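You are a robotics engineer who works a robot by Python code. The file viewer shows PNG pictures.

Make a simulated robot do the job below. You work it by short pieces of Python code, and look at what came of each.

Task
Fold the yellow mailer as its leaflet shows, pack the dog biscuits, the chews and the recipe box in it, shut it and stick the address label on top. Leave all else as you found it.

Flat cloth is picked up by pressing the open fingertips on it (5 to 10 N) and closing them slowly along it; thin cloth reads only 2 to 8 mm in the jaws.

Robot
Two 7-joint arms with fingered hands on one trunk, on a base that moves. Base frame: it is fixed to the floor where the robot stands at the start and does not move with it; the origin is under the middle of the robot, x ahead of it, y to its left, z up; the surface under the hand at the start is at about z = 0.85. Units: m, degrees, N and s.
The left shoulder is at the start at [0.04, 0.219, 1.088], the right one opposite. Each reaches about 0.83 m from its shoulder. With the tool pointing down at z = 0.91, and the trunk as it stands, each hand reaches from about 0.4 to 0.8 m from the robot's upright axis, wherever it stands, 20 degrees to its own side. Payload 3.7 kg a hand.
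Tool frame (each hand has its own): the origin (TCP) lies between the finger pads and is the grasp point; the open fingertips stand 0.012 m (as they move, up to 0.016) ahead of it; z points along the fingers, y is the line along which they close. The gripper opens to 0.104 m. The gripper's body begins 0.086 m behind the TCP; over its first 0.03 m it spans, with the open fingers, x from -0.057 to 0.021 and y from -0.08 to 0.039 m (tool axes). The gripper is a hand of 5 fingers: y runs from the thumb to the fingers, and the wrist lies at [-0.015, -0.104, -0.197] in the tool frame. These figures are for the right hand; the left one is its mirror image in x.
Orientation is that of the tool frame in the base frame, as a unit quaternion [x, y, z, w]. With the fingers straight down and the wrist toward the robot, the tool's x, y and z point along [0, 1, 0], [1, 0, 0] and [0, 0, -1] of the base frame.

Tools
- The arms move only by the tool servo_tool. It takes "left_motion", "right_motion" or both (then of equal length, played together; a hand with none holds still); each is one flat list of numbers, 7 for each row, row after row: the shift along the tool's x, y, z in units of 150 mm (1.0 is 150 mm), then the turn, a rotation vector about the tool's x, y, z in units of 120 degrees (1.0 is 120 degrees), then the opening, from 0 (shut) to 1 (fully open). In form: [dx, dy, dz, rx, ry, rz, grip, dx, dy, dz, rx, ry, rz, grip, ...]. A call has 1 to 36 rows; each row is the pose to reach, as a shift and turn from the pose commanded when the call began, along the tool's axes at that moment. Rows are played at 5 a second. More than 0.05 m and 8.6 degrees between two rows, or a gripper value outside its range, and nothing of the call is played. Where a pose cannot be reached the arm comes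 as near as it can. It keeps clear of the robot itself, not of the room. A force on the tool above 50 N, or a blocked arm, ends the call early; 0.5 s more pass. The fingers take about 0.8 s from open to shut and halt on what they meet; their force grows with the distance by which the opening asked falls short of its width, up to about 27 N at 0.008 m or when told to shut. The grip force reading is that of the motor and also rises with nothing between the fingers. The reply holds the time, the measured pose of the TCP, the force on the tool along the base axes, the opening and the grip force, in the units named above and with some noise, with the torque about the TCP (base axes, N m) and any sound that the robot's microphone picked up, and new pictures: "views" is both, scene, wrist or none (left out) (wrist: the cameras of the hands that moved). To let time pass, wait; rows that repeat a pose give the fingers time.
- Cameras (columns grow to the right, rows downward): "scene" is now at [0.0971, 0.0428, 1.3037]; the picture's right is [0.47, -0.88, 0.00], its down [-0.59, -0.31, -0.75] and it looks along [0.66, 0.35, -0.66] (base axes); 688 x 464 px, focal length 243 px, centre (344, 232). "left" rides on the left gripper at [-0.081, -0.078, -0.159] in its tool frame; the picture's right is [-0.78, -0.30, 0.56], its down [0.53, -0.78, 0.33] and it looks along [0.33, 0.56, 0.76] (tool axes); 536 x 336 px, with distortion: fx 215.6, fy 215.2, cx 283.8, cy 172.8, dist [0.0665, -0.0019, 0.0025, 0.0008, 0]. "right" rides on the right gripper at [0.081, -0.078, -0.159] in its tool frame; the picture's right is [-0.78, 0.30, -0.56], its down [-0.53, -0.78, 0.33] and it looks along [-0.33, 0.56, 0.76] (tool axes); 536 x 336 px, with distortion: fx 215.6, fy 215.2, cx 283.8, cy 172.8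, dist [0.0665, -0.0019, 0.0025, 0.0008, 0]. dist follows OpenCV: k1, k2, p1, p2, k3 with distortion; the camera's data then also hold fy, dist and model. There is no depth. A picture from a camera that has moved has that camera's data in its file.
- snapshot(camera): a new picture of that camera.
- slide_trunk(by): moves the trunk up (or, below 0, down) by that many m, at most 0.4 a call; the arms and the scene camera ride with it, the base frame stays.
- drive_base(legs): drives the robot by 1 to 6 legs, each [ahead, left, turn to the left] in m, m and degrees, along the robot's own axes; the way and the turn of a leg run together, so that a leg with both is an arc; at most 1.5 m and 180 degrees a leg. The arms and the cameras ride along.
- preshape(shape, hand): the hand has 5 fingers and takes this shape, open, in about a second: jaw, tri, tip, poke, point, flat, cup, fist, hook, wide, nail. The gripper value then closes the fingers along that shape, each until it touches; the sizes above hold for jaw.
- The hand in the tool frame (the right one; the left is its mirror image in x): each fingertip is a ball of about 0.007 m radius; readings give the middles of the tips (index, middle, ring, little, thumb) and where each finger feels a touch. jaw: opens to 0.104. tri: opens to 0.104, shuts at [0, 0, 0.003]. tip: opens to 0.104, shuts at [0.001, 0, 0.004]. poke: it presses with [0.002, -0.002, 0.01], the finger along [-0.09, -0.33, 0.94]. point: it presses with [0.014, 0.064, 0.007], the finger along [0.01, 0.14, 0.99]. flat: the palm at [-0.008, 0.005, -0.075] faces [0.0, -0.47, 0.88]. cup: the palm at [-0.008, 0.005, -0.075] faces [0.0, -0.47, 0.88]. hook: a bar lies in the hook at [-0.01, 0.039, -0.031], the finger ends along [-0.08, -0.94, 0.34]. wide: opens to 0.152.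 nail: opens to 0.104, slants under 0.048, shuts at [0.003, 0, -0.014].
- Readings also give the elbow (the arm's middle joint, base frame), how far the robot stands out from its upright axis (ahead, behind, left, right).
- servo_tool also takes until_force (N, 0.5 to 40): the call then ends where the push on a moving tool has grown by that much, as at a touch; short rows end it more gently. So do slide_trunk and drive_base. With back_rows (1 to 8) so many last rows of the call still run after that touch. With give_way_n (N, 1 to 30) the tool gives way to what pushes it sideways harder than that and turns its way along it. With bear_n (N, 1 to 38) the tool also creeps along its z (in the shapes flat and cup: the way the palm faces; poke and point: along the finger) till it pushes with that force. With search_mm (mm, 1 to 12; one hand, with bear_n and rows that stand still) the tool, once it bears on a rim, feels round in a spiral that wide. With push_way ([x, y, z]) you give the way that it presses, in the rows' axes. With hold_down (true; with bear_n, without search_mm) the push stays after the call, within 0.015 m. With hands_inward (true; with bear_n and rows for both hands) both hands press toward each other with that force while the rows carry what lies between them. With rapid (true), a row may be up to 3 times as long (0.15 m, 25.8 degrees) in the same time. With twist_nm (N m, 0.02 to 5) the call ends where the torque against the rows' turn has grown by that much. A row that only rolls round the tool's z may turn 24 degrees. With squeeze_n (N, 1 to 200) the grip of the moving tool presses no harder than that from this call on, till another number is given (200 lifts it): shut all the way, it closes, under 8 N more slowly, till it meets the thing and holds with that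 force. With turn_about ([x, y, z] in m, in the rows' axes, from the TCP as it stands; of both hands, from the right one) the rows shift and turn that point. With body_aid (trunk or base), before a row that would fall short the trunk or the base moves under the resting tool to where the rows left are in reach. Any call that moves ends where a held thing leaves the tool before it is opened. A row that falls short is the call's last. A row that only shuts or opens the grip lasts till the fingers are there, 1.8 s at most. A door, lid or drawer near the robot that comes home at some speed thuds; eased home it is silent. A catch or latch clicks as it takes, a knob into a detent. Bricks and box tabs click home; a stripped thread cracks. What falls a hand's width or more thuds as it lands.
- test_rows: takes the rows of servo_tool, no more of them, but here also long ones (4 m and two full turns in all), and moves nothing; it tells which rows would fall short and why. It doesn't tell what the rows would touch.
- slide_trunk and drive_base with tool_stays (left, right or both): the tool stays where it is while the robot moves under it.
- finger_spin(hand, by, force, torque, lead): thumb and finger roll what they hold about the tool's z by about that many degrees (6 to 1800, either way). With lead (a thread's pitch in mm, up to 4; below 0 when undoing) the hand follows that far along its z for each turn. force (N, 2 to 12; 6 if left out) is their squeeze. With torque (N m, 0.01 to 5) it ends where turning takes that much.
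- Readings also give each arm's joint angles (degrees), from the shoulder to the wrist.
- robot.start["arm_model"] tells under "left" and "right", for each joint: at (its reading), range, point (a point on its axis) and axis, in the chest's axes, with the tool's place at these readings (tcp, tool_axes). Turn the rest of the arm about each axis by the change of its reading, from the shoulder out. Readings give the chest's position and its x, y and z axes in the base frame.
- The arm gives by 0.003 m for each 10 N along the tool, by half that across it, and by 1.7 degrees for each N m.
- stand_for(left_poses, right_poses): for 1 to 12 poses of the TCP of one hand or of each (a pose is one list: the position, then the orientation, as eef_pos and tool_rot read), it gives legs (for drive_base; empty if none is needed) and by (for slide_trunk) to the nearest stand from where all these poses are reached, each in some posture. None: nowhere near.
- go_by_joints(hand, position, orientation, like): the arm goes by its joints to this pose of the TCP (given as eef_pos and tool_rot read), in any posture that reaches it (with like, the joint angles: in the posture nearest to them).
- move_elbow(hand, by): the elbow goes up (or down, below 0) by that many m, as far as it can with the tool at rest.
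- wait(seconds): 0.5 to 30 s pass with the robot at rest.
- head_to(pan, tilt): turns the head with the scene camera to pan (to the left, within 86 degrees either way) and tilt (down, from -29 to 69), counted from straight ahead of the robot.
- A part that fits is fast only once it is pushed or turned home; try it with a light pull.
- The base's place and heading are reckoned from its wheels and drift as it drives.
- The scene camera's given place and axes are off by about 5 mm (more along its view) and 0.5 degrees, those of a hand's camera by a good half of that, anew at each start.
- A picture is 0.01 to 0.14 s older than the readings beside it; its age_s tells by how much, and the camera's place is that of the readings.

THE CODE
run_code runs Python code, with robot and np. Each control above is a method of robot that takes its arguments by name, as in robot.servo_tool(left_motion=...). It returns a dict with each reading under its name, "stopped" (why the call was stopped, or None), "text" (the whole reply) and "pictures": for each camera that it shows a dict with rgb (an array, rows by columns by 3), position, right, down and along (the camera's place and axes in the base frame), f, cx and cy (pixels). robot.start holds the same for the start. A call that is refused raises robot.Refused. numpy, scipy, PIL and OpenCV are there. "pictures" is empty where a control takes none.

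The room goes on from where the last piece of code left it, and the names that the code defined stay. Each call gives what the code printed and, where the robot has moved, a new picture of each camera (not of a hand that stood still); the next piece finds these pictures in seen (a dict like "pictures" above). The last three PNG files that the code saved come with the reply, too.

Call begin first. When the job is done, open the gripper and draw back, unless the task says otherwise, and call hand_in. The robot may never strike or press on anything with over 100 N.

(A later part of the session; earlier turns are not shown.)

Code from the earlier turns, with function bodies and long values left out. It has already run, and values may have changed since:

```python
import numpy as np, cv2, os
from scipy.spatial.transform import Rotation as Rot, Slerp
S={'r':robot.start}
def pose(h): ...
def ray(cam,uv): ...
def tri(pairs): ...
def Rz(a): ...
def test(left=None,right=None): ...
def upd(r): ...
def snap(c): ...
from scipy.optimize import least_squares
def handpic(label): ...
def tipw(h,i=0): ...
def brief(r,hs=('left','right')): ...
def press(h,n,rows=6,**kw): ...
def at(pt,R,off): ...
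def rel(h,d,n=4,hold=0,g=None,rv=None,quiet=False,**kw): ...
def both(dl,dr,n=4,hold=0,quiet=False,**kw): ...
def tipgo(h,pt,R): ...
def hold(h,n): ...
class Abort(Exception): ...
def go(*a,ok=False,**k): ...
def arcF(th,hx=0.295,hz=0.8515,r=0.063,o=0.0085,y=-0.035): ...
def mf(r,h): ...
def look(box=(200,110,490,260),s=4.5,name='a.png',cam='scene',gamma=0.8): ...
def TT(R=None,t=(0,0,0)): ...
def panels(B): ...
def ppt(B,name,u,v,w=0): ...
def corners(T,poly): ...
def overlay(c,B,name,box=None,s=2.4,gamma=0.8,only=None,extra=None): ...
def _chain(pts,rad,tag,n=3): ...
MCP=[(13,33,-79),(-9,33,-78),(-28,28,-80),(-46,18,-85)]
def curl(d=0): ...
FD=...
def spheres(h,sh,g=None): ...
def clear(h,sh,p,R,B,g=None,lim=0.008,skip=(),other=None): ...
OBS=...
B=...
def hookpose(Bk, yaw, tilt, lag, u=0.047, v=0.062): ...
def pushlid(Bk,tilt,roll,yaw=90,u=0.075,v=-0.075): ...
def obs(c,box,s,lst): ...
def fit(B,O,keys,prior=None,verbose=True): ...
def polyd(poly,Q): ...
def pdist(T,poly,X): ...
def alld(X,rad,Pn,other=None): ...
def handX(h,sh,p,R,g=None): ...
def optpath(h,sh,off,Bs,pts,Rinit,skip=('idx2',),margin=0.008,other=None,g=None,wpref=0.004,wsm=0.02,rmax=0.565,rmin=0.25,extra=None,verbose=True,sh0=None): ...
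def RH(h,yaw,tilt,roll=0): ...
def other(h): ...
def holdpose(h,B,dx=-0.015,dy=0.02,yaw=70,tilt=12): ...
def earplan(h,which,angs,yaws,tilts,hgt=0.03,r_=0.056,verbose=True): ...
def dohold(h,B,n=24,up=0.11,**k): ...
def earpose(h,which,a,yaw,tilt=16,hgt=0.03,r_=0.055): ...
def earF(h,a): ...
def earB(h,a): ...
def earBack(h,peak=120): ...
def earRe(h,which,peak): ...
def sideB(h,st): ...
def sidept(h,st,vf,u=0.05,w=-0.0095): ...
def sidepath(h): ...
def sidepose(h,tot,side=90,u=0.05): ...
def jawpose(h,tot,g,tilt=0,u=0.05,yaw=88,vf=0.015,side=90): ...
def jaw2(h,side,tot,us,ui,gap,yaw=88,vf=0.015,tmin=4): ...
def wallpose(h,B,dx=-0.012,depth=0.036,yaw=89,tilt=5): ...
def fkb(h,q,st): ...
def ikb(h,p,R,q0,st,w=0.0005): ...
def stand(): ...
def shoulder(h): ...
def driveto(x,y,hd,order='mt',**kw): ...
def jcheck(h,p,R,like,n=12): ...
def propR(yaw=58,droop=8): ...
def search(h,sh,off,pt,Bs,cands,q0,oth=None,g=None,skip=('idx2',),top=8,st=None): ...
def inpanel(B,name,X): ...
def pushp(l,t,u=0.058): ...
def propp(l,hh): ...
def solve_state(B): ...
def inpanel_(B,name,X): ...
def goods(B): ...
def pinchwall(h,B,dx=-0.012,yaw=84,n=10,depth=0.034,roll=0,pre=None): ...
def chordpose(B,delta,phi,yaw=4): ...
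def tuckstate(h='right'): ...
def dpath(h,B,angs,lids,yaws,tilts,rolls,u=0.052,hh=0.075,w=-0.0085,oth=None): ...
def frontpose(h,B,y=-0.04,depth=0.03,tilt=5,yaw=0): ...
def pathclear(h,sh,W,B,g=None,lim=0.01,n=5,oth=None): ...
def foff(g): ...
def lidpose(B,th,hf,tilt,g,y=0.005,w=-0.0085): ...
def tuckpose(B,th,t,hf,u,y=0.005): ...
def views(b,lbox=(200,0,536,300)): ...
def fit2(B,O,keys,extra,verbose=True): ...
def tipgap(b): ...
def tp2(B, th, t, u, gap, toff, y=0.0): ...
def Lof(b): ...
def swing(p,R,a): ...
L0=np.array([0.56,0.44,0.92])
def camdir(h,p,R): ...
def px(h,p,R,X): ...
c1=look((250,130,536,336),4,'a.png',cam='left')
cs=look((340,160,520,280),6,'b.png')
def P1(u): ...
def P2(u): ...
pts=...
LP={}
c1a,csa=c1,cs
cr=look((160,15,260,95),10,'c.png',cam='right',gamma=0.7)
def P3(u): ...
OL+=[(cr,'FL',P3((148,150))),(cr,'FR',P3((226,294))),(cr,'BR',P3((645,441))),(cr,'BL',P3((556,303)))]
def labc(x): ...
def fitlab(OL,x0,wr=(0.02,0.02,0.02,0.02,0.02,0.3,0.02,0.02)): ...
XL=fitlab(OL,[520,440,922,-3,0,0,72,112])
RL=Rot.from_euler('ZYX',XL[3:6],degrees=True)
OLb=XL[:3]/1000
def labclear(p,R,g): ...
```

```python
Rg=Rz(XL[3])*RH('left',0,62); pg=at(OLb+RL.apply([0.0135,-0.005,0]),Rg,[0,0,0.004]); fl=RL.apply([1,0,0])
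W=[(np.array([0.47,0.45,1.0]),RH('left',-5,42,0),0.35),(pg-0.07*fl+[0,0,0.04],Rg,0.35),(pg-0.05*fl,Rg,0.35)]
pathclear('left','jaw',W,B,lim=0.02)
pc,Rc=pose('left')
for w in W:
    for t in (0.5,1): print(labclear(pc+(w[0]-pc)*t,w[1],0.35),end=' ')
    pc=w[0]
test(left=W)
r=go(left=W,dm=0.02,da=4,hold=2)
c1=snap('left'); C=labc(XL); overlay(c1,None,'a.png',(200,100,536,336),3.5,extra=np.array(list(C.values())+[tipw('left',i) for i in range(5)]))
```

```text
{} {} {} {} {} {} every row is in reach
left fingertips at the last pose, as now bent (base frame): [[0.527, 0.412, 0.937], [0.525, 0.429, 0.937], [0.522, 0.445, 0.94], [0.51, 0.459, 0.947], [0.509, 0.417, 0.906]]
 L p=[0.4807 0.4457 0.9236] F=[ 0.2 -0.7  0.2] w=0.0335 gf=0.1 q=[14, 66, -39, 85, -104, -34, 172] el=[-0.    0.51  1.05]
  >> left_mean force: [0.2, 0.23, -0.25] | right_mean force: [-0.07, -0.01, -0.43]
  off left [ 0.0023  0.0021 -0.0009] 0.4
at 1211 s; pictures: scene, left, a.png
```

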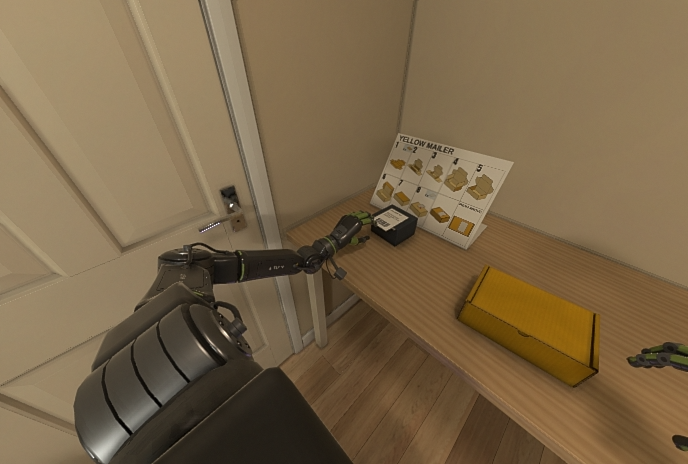

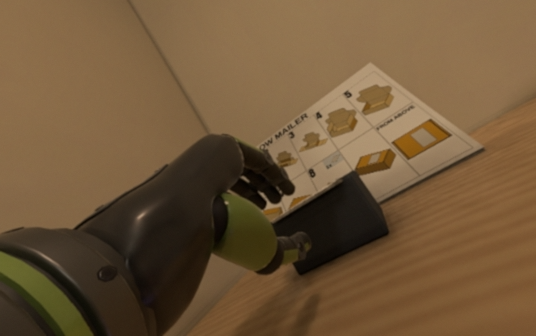

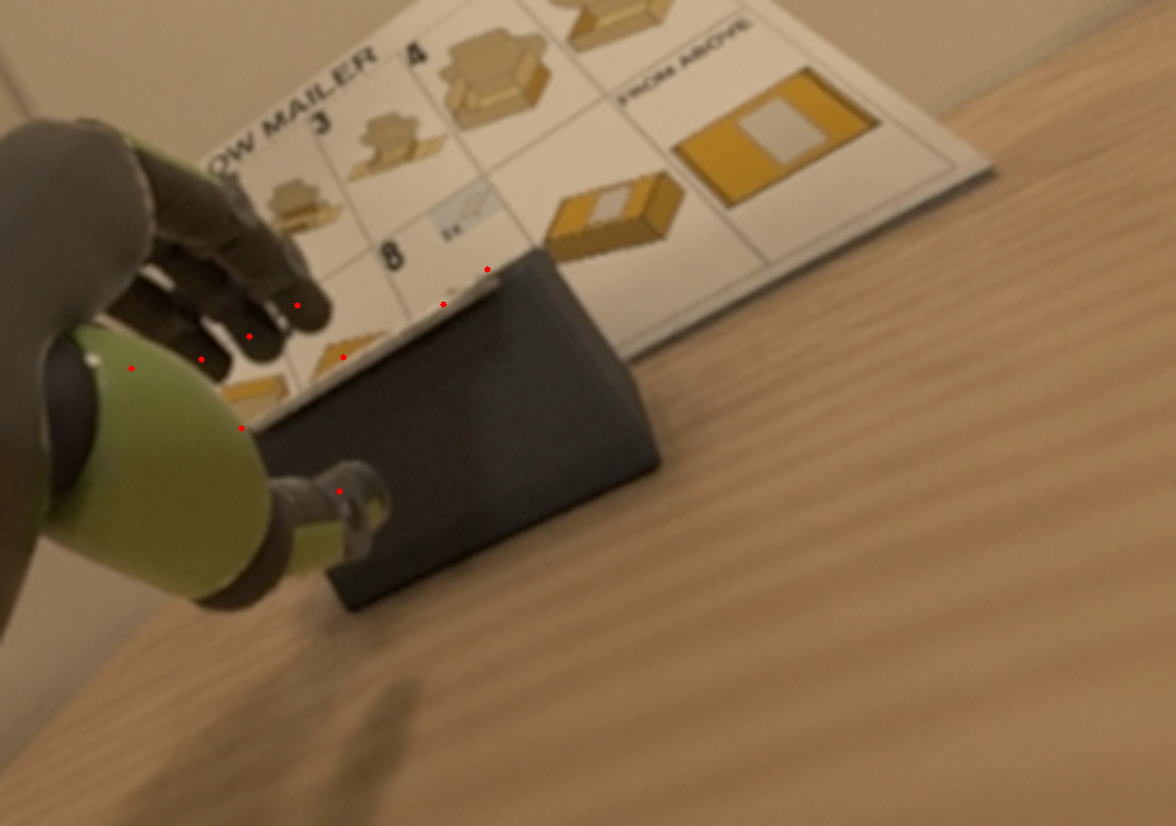

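```python
Rp=Rz(B['yaw'])*RH('left',0,66); pp=ppt(B,'base',-0.044,-0.005,0.097)
path=[(pg,Rg),(pg+[-0.03,0,0.09],Rg),(np.array([0.47,0.22,1.02]),Rp),(pp+[0,0,0.05],Rp),(pp,Rp),(pp+[-0.05,0,0],Rp)]
for q in (S['r']['left_joint angles'],[14,50,-15,85,30,25,20]):
    print('--')
    for p,R in path: q,*o=ikb('left',p,R,q,stand()); print(p.round(3),q,o)
```

```text
--
[0.528 0.439 0.925] [46, 64, -76, 75, -91, -40, 170] [0.001, 0.7, array([0.06, 0.5 , 1.08]), 0.507]
[0.498 0.439 1.015] [49, 78, -73, 93, -80, -33, 161] [0.0, 0.0, array([0.01, 0.53, 1.13]), 0.448]
[0.47 0.22 1.02] [50, 53, -78, 117, -47, -71, 102] [0.0, 0.0, array([0.1 , 0.47, 1.05]), 0.351]
[ 0.477 -0.01   0.998] [51, 12, -82, 96, -51, -85, 89] [0.0, 0.0, array([0.19, 0.27, 0.99]), 0.44]
[ 0.477 -0.01   0.948] [47, 11, -85, 89, -55, -84, 96] [0.0, 0.0, array([0.18, 0.27, 0.97]), 0.464]
[ 0.427 -0.01   0.948] [44, 12, -87, 98, -58, -90, 92] [0.0, 0.0, array([0.16, 0.27, 0.96]), 0.432]
--
[0.528 0.439 0.925] [15, 48, -17, 75, 30, 17, 20] [0.0, 0.0, array([0.02, 0.46, 0.98]), 0.51]
[0.498 0.439 1.015] [6, 53, -3, 93, 32, 3, 21] [0.0, 0.0, array([-0.02,  0.48,  0.99]), 0.448]
[0.47 0.22 1.02] [4, -4, 1, 118, -11, -19, 5] [0.0, 0.0, array([-0.01,  0.2 ,  0.87]), 0.351]
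[ 0.477 -0.01   0.998] [13, -13, -34, 96, -85, -39, 69] [0.0, 0.0, array([0.03, 0.14, 0.89]), 0.44]
[ 0.477 -0.01   0.948] [13, -9, -37, 89, -93, -42, 83] [0.0, 0.0, array([0.03, 0.16, 0.88]), 0.464]
[ 0.427 -0.01   0.948] [5, -8, -41, 98, -95, -44, 80] [0.0, 0.0, array([-0.01,  0.17,  0.87]), 0.432]
at 1211 s; pictures: none, as the robot has not moved
```

```python
st=stand()
for z in (1.12,1.06):
    q=[46,64,-76,75,-91,-30,150]; print('--',z)
    for p,R in [(pg-0.05*fl,Rg)]+path: q,*o=ikb('left',p,R,q,(*st[:3],z)); print(p.round(3),q,o)
print(st)
```

```text
-- 1.12
[0.478 0.444 0.925] [44, 78, -74, 93, -83, -39, 164] [0.0, 0.0, array([0.01, 0.53, 1.07]), 0.449]
[0.528 0.439 0.925] [49, 70, -73, 83, -86, -33, 166] [0.0, 0.0, array([0.04, 0.52, 1.04]), 0.482]
[0.498 0.439 1.015] [54, 82, -70, 98, -70, -26, 154] [0.0, 0.0, array([0.  , 0.54, 1.09]), 0.43]
[0.47 0.22 1.02] [58, 55, -77, 123, -37, -72, 96] [0.0, 0.0, array([0.11, 0.48, 1.02]), 0.325]
[ 0.477 -0.01   0.998] [59, 13, -82, 102, -43, -89, 84] [0.0, 0.0, array([0.21, 0.28, 0.96]), 0.416]
[ 0.477 -0.01   0.948] [55, 12, -86, 97, -47, -88, 90] [0.0, 0.0, array([0.2 , 0.27, 0.94]), 0.435]
[ 0.427 -0.01   0.948] [52, 13, -88, 106, -50, -95, 86] [0.0, 0.0, array([0.19, 0.28, 0.93]), 0.401]
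-- 1.06
[0.478 0.444 0.925] [49, 83, -71, 99, -76, -32, 159] [0.0, 0.0, array([-0.01,  0.54,  1.03]), 0.426]
[0.528 0.439 0.925] [53, 75, -70, 90, -78, -26, 159] [0.0, 0.0, array([0.03, 0.53, 1.01]), 0.461]
[0.498 0.439 1.015] [62, 84, -68, 101, -55, -18, 141] [0.0, 0.0, array([-0.01,  0.54,  1.04]), 0.419]
[0.47 0.22 1.02] [68, 57, -76, 127, -25, -73, 91] [0.0, 0.0, array([0.12, 0.48, 0.99]), 0.309]
[ 0.477 -0.01   0.998] [69, 13, -83, 106, -33, -94, 81] [0.0, 0.0, array([0.24, 0.28, 0.95]), 0.4]
[ 0.477 -0.01   0.948] [65, 13, -87, 103, -38, -93, 87] [0.0, 0.0, array([0.23, 0.28, 0.93]), 0.413]
[ 0.427 -0.01   0.948] [63, 13, -89, 112, -41, -101, 83] [0.0, 0.0, array([0.22, 0.28, 0.92]), 0.377]
(np.float64(-0.09611322797588859), np.float64(0.008390912230196708), 0.0, np.float64(1.1804))
at 1211 s; pictures: none, as the robot has not moved
```

```python
r=upd(robot.slide_trunk(by=-0.04,tool_stays='both')); brief(r)
r=upd(robot.move_elbow(hand='left',by=0.05)); brief(r,['left'])
r=go(left=[(pg-0.02*fl,Rg,0.3),(pg,Rg,0.3)],dm=0.005,hold=2,until_force=2)
c1=snap('left'); overlay(c1,None,'a.png',(220,130,420,300),6,extra=np.array(list(C.values())+[tipw('left',i) for i in range(5)]))
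cs=look((330,185,430,265),11,'b.png')
cr=look((130,0,280,110),7,'c.png',cam='right',gamma=0.7)
```

```text
L p=[0.4809 0.446  0.9238] F=[-0.1  0.1  0. ] w=0.0335 gf=0.0 q=[12, 70, -34, 90, -97, -30, 167] el=[-0.01  0.52  1.03]
 R p=[ 0.3807 -0.1557  1.018 ] F=[0.5 0.2 0.2] w=0.0745 gf=0.0 q=[104, 69, -102, 116, 105, -31, 0] el=[ 0.08 -0.5   1.17]
 L p=[0.4808 0.446  0.9235] F=[0.1 0.2 0.2] w=0.0335 gf=0.1 q=[39, 76, -70, 90, -87, -40, 166] el=[0.01 0.53 1.07]
 L p=[0.5285 0.4368 0.9249] F=[-0.2  0.1 -0.9] w=0.0311 gf=0.0 q=[43, 69, -68, 82, -90, -34, 168] el=[0.04 0.51 1.05]
  >> left_mean force: [0.27, -0.15, -0.09] | right_mean force: [0.02, -0.25, 0.03]
at 1216 s; pictures: scene, left, a.png, b.png, c.png
```

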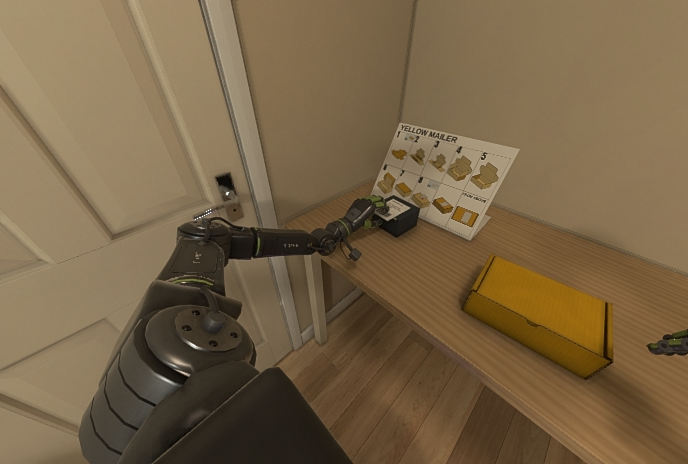

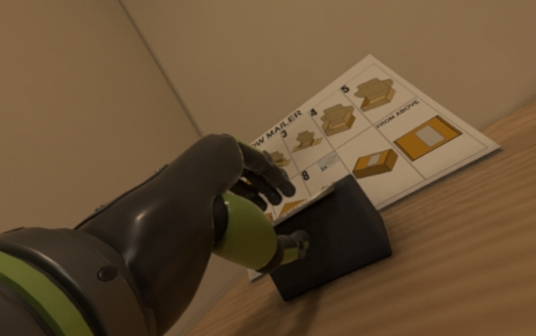

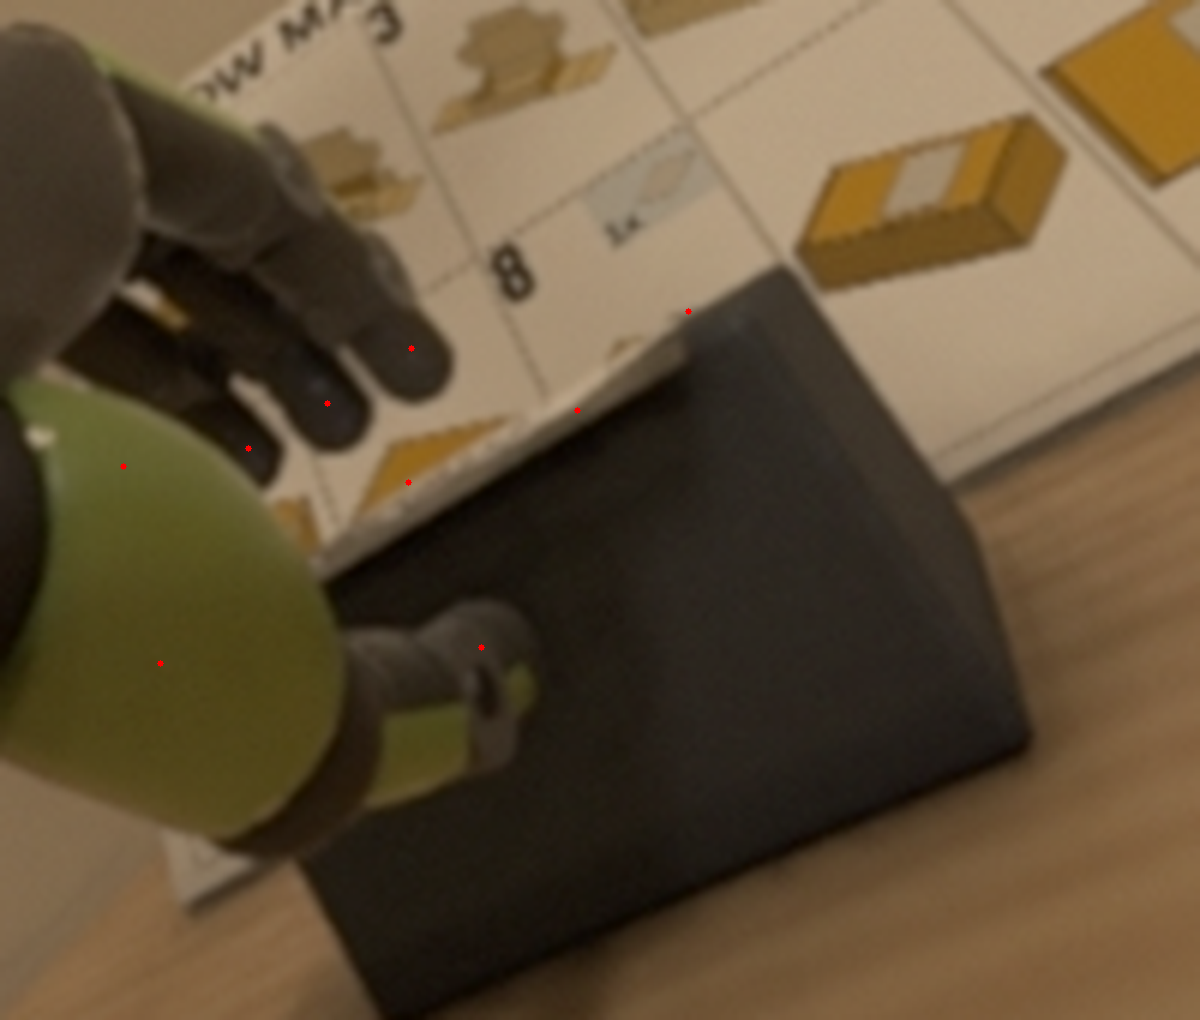

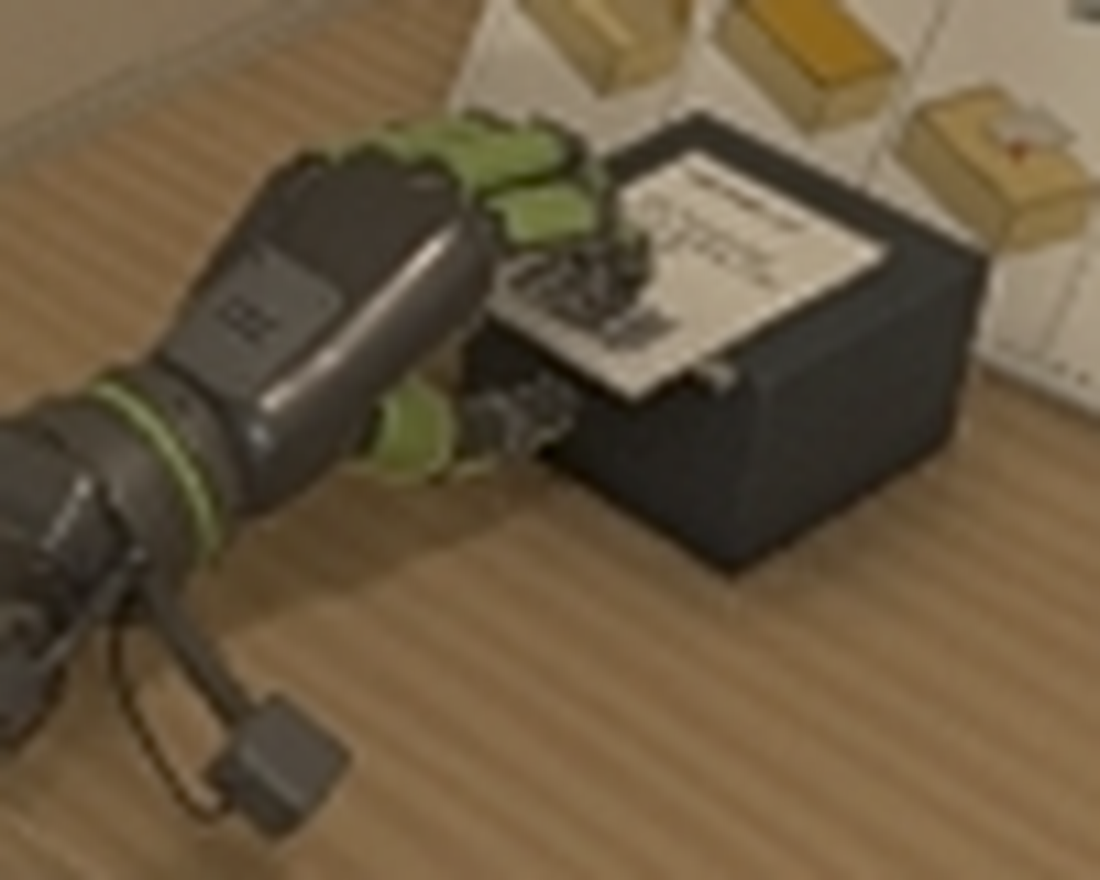

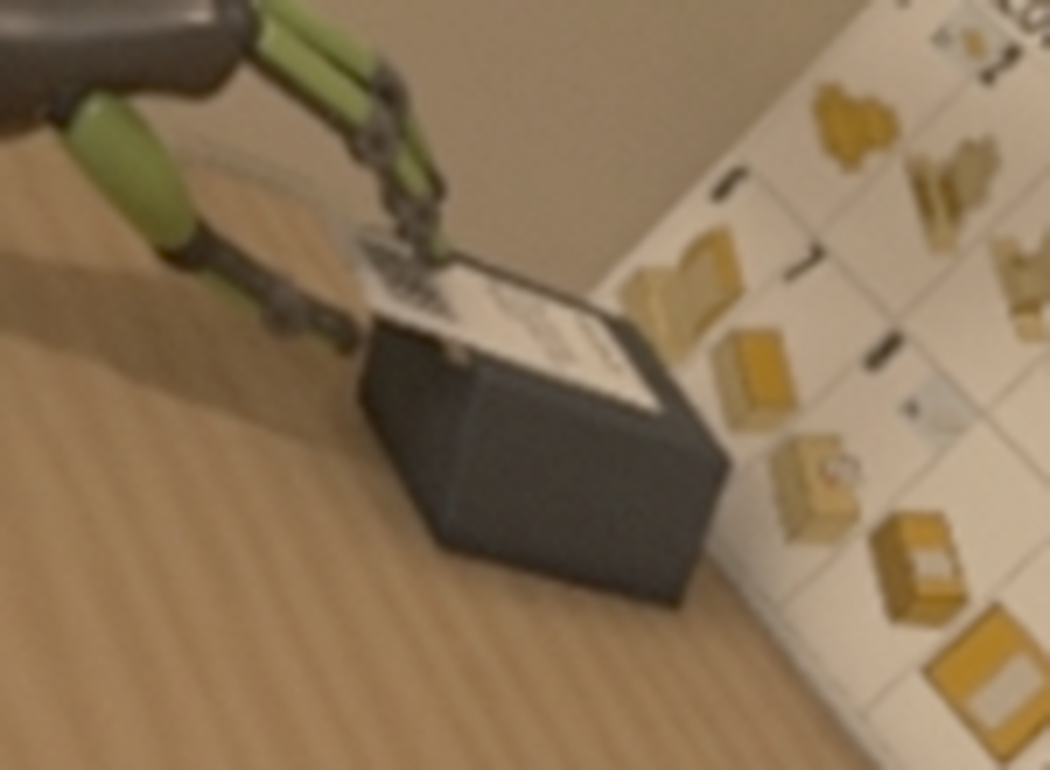

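```python
r=rel('left',0.002*fl+[0,0,0.0005],n=2,quiet=True)
r=rel('left',[0,0,0],n=10,g=0.0,hold=4,squeeze_n=9)
print(r['left_fingertips'])
c1=look((220,130,420,300),6,'a.png',cam='left')
cs=look((330,185,430,265),11,'b.png')
cr=look((130,0,280,110),7,'c.png',cam='right',gamma=0.7)
```

```text
L p=[0.5302 0.4383 0.926 ] F=[-1.   0.9  0.2] w=0.0051 gf=8.7 q=[46, 69, -71, 82, -89, -35, 168] el=[0.04 0.51 1.05]
  >> left_mean force: [-0.23, -0.05, 0.17] | left_touch: [[-0.0048, 0.0042, 0.0057], [0.0134, 0.005, 0.006], [0.0271, 0.0021, 0.003], -, [-0.0002, -0.0024, -0.0048]] | right_mean force: [-0.06, 0.0, 0.1]
[[-0.0055, 0.0091, 0.0031], [0.011, 0.0095, 0.0027], [0.0269, 0.0076, 0.0006], [0.0438, 0.0093, -0.0112], [0.0002, -0.0048, 0.0024]]
at 1222 s; pictures: scene, left, a.png, b.png, c.png
```

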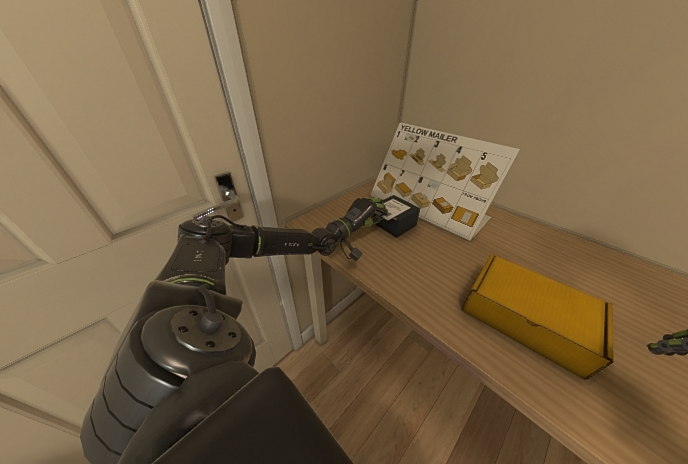

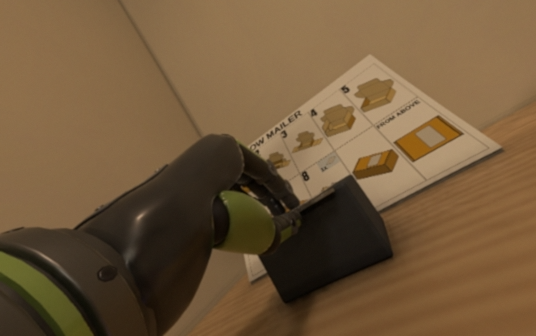

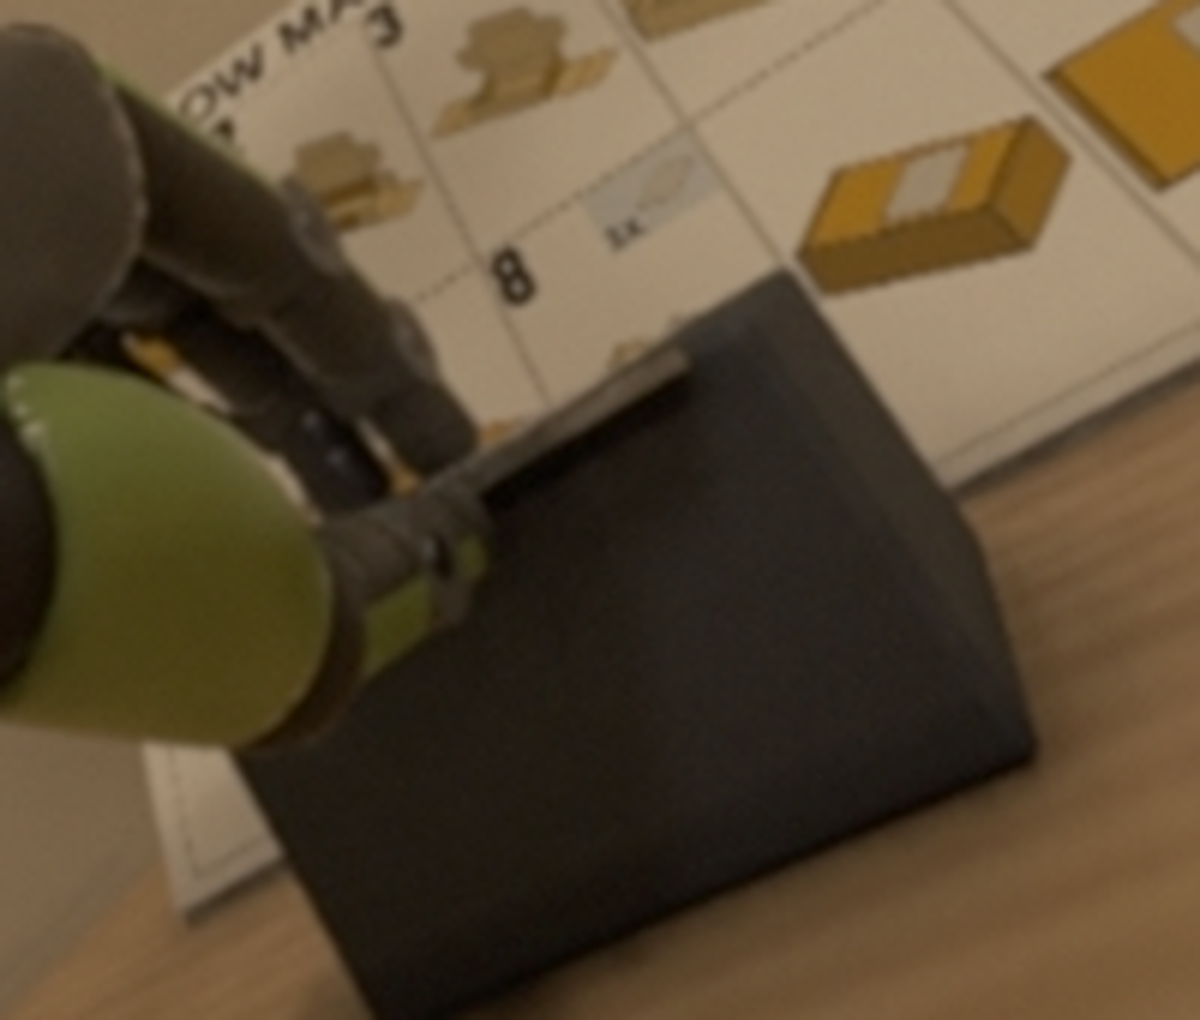

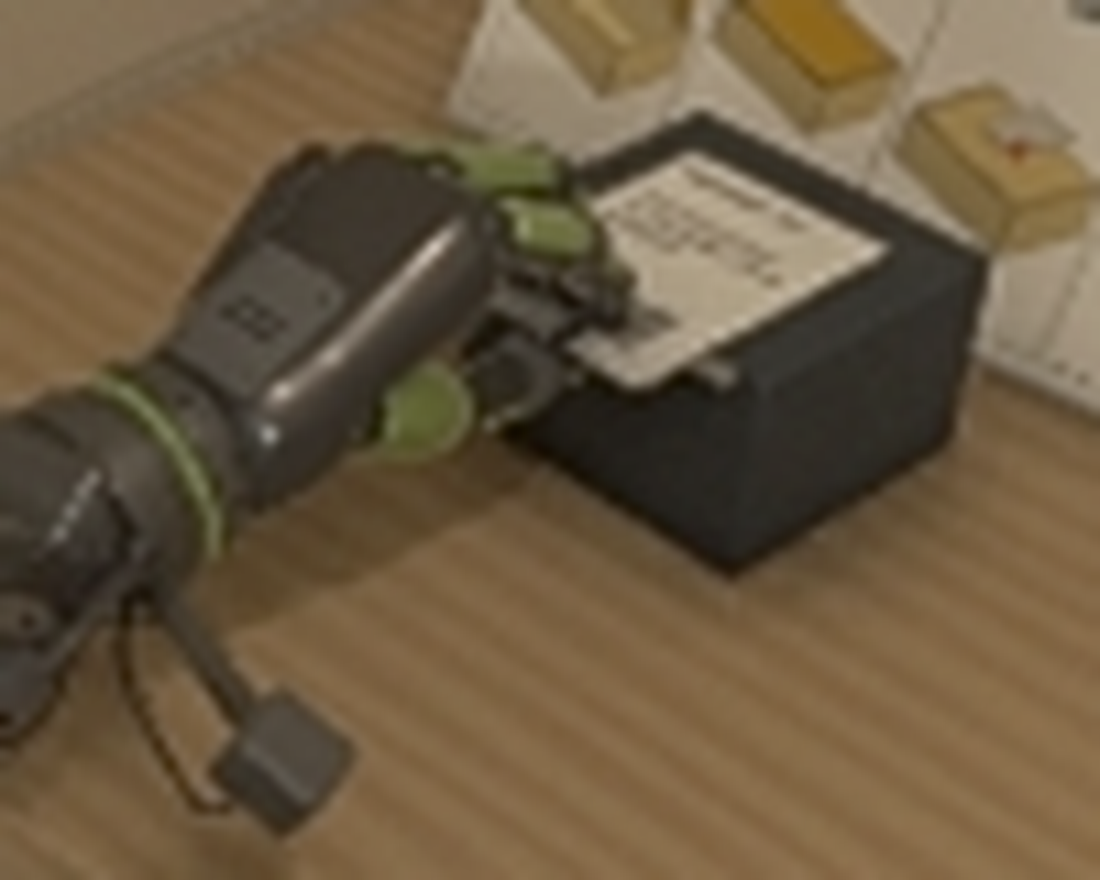

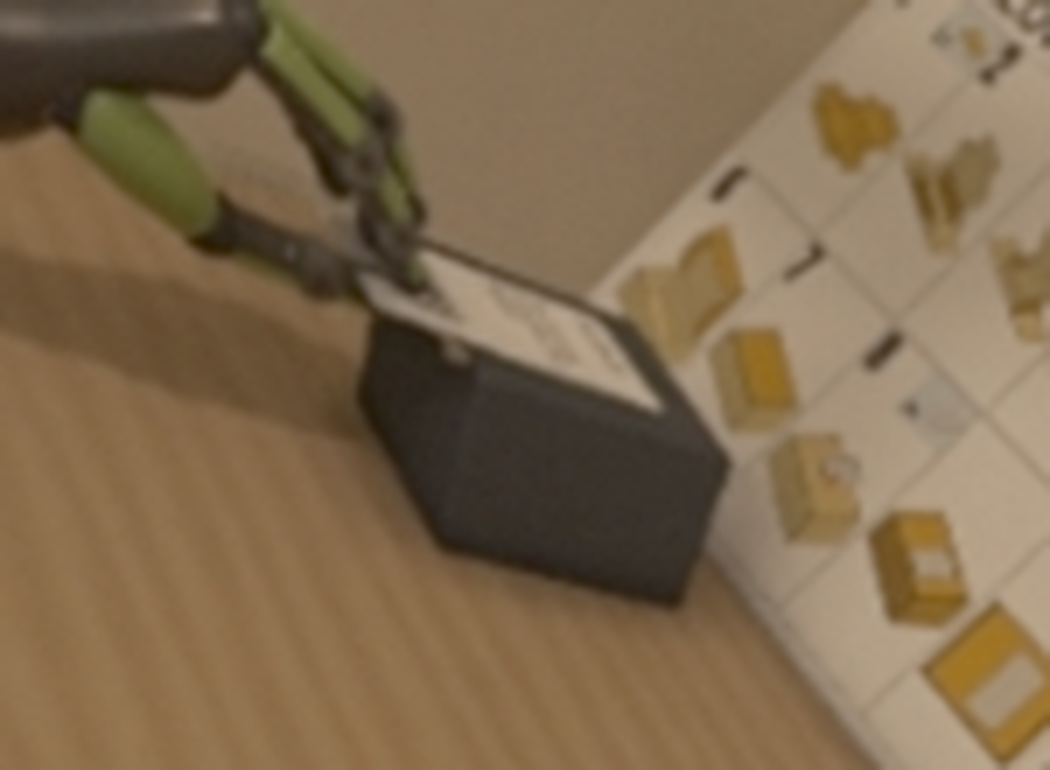

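```python
r=rel('left',0.002*fl+[0,0,0.015],n=10,hold=3,until_force=3)
def labviews():
    return look((220,100,440,290),5.4,'a.png',cam='left'),look((330,170,440,265),10,'b.png'),look((130,0,280,110),7,'c.png',cam='right',gamma=0.7)
c1,cs,cr=labviews()
```

```text
L p=[0.5325 0.4386 0.9413] F=[-0.2 -1.3 -0.4] w=0.0044 gf=8.5 q=[47, 70, -70, 83, -88, -33, 167] el=[0.04 0.51 1.06]
  >> left_mean force: [0.13, 0.01, 0.3] | left_touch: [[-0.0049, 0.0041, 0.0049], [0.0109, 0.0027, 0.005], [0.0277, 0.0015, 0.0018], -, [-0.0002, 0.0008, -0.0002]] | right_mean force: [0.0, 0.07, -0.46]
at 1224 s; pictures: scene, left, a.png, b.png, c.png
```

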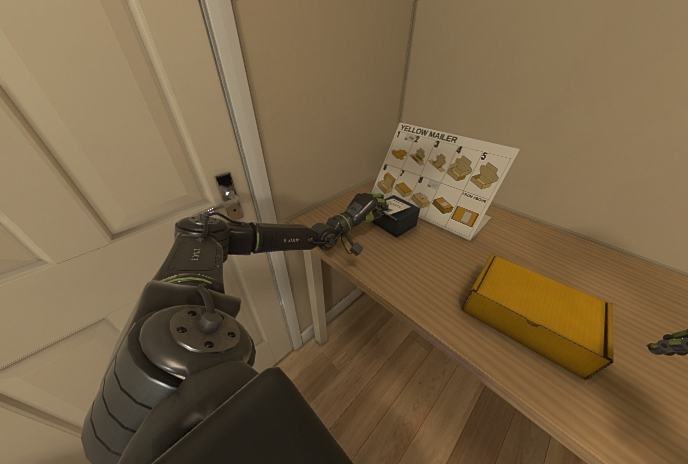

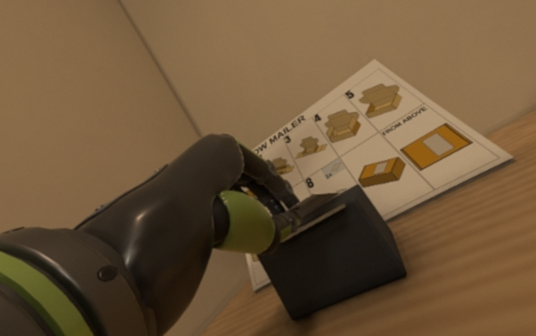

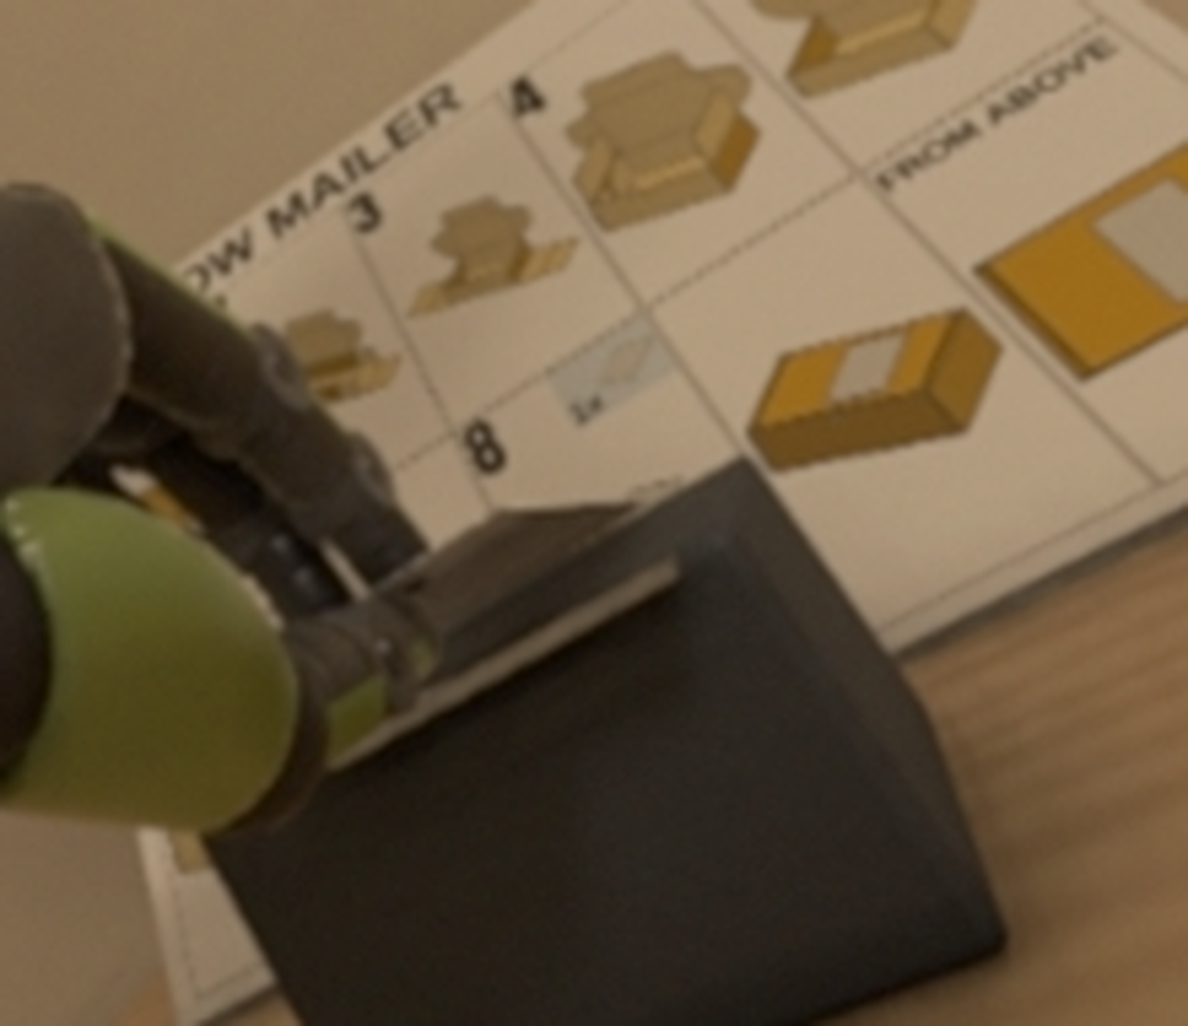

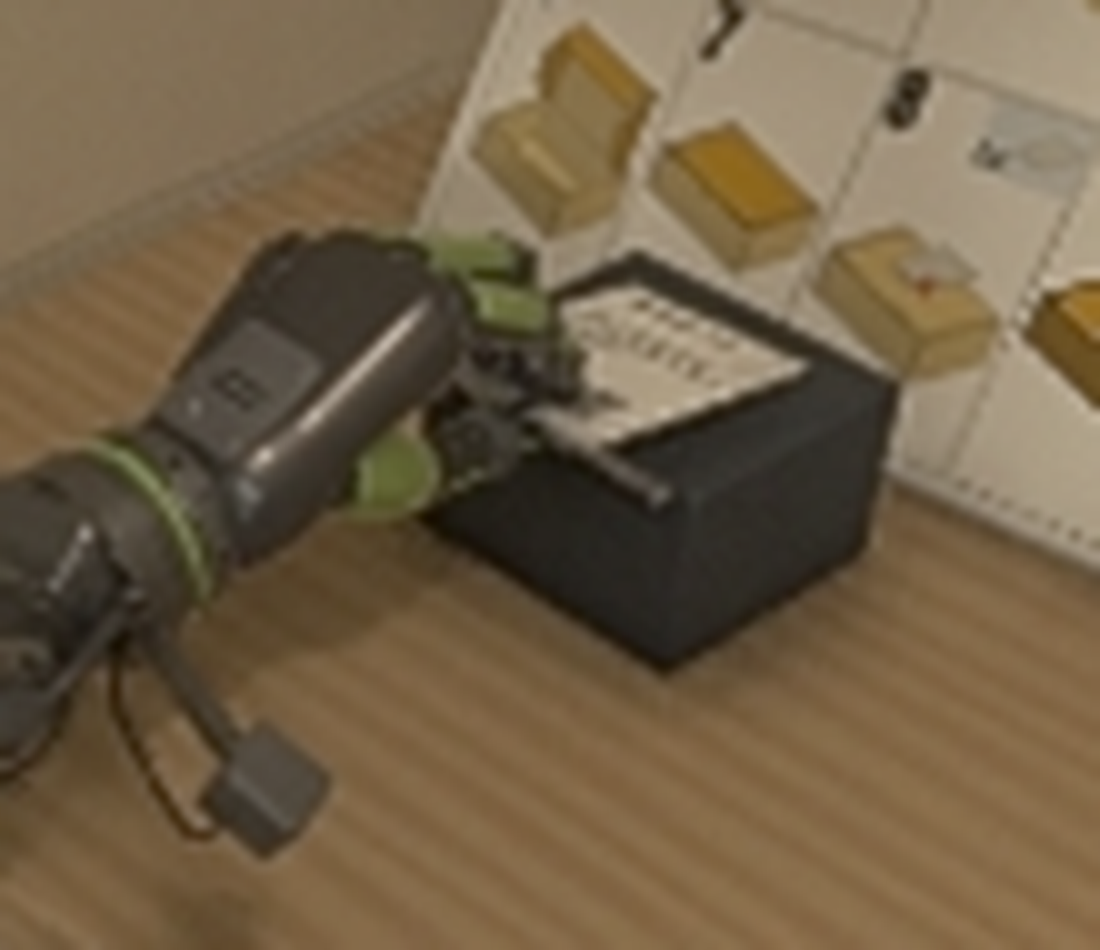

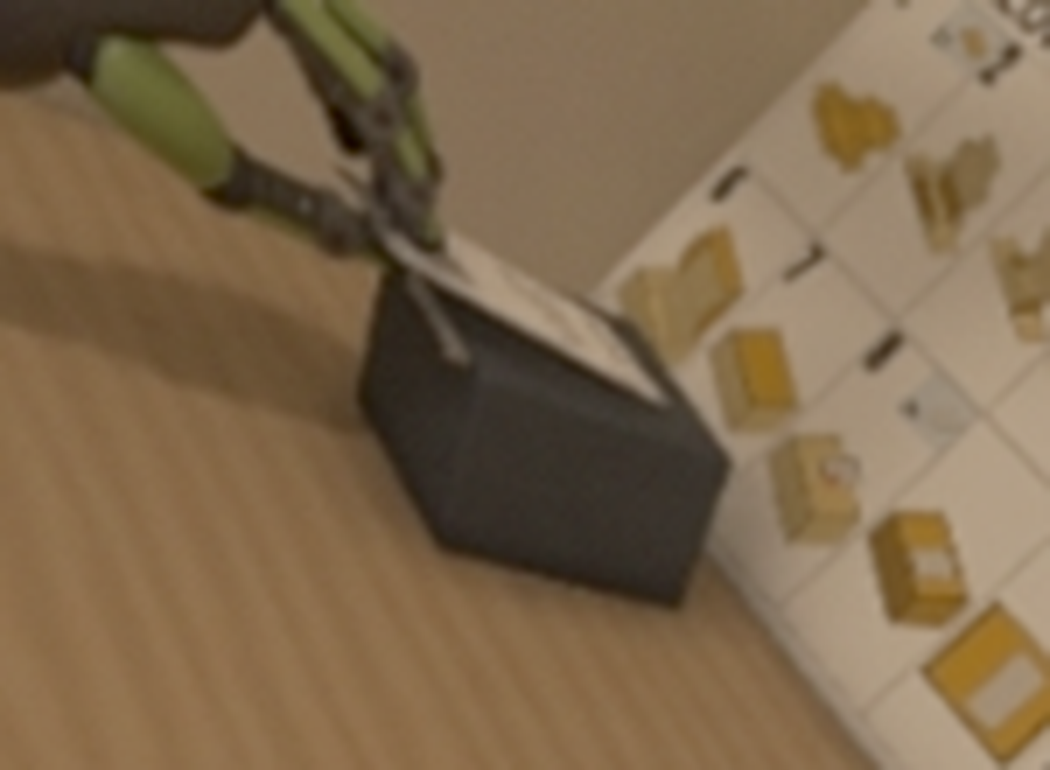

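```python
r=rel('left',0.010*fl+[0,0,0.035],n=10,hold=1,until_force=3)
if not r['stopped']: r=rel('left',[0,0,0.035],n=8,hold=3,until_force=3)
c1=look((220,100,440,290),5.4,'a.png',cam='left'); cs=look((330,160,440,255),10,'b.png'); cr=look((130,0,280,110),7,'c.png',cam='right',gamma=0.7)
```

```text
L p=[0.5426 0.4376 0.9759] F=[ 0.2  0.4 -0.2] w=0.0041 gf=8.6 q=[50, 71, -68, 85, -84, -27, 163] el=[0.04 0.52 1.07]
  >> left_touch: [[-0.006, 0.0025, 0.0032], [0.0104, 0.0028, 0.002], [0.0271, 0.0012, 0.0001], -, [-0.0005, 0.0017, 0.0011]]
 L p=[0.5437 0.4365 1.0101] F=[0.1 0.5 0.1] w=0.005 gf=9.1 q=[52, 73, -65, 88, -78, -23, 157] el=[0.04 0.52 1.08]
  >> left_mean force: [-0.27, 0.36, -0.31] | left_touch: [[-0.0062, 0.003, 0.003], [0.01, 0.0022, 0.0023], [0.0272, 0.001, -0.0002], -, [0.0009, 0.0018, 0.0021]] | right_mean force: [0.11, -0.08, -0.01]
at 1229 s; pictures: scene, left, a.png, b.png, c.png
```

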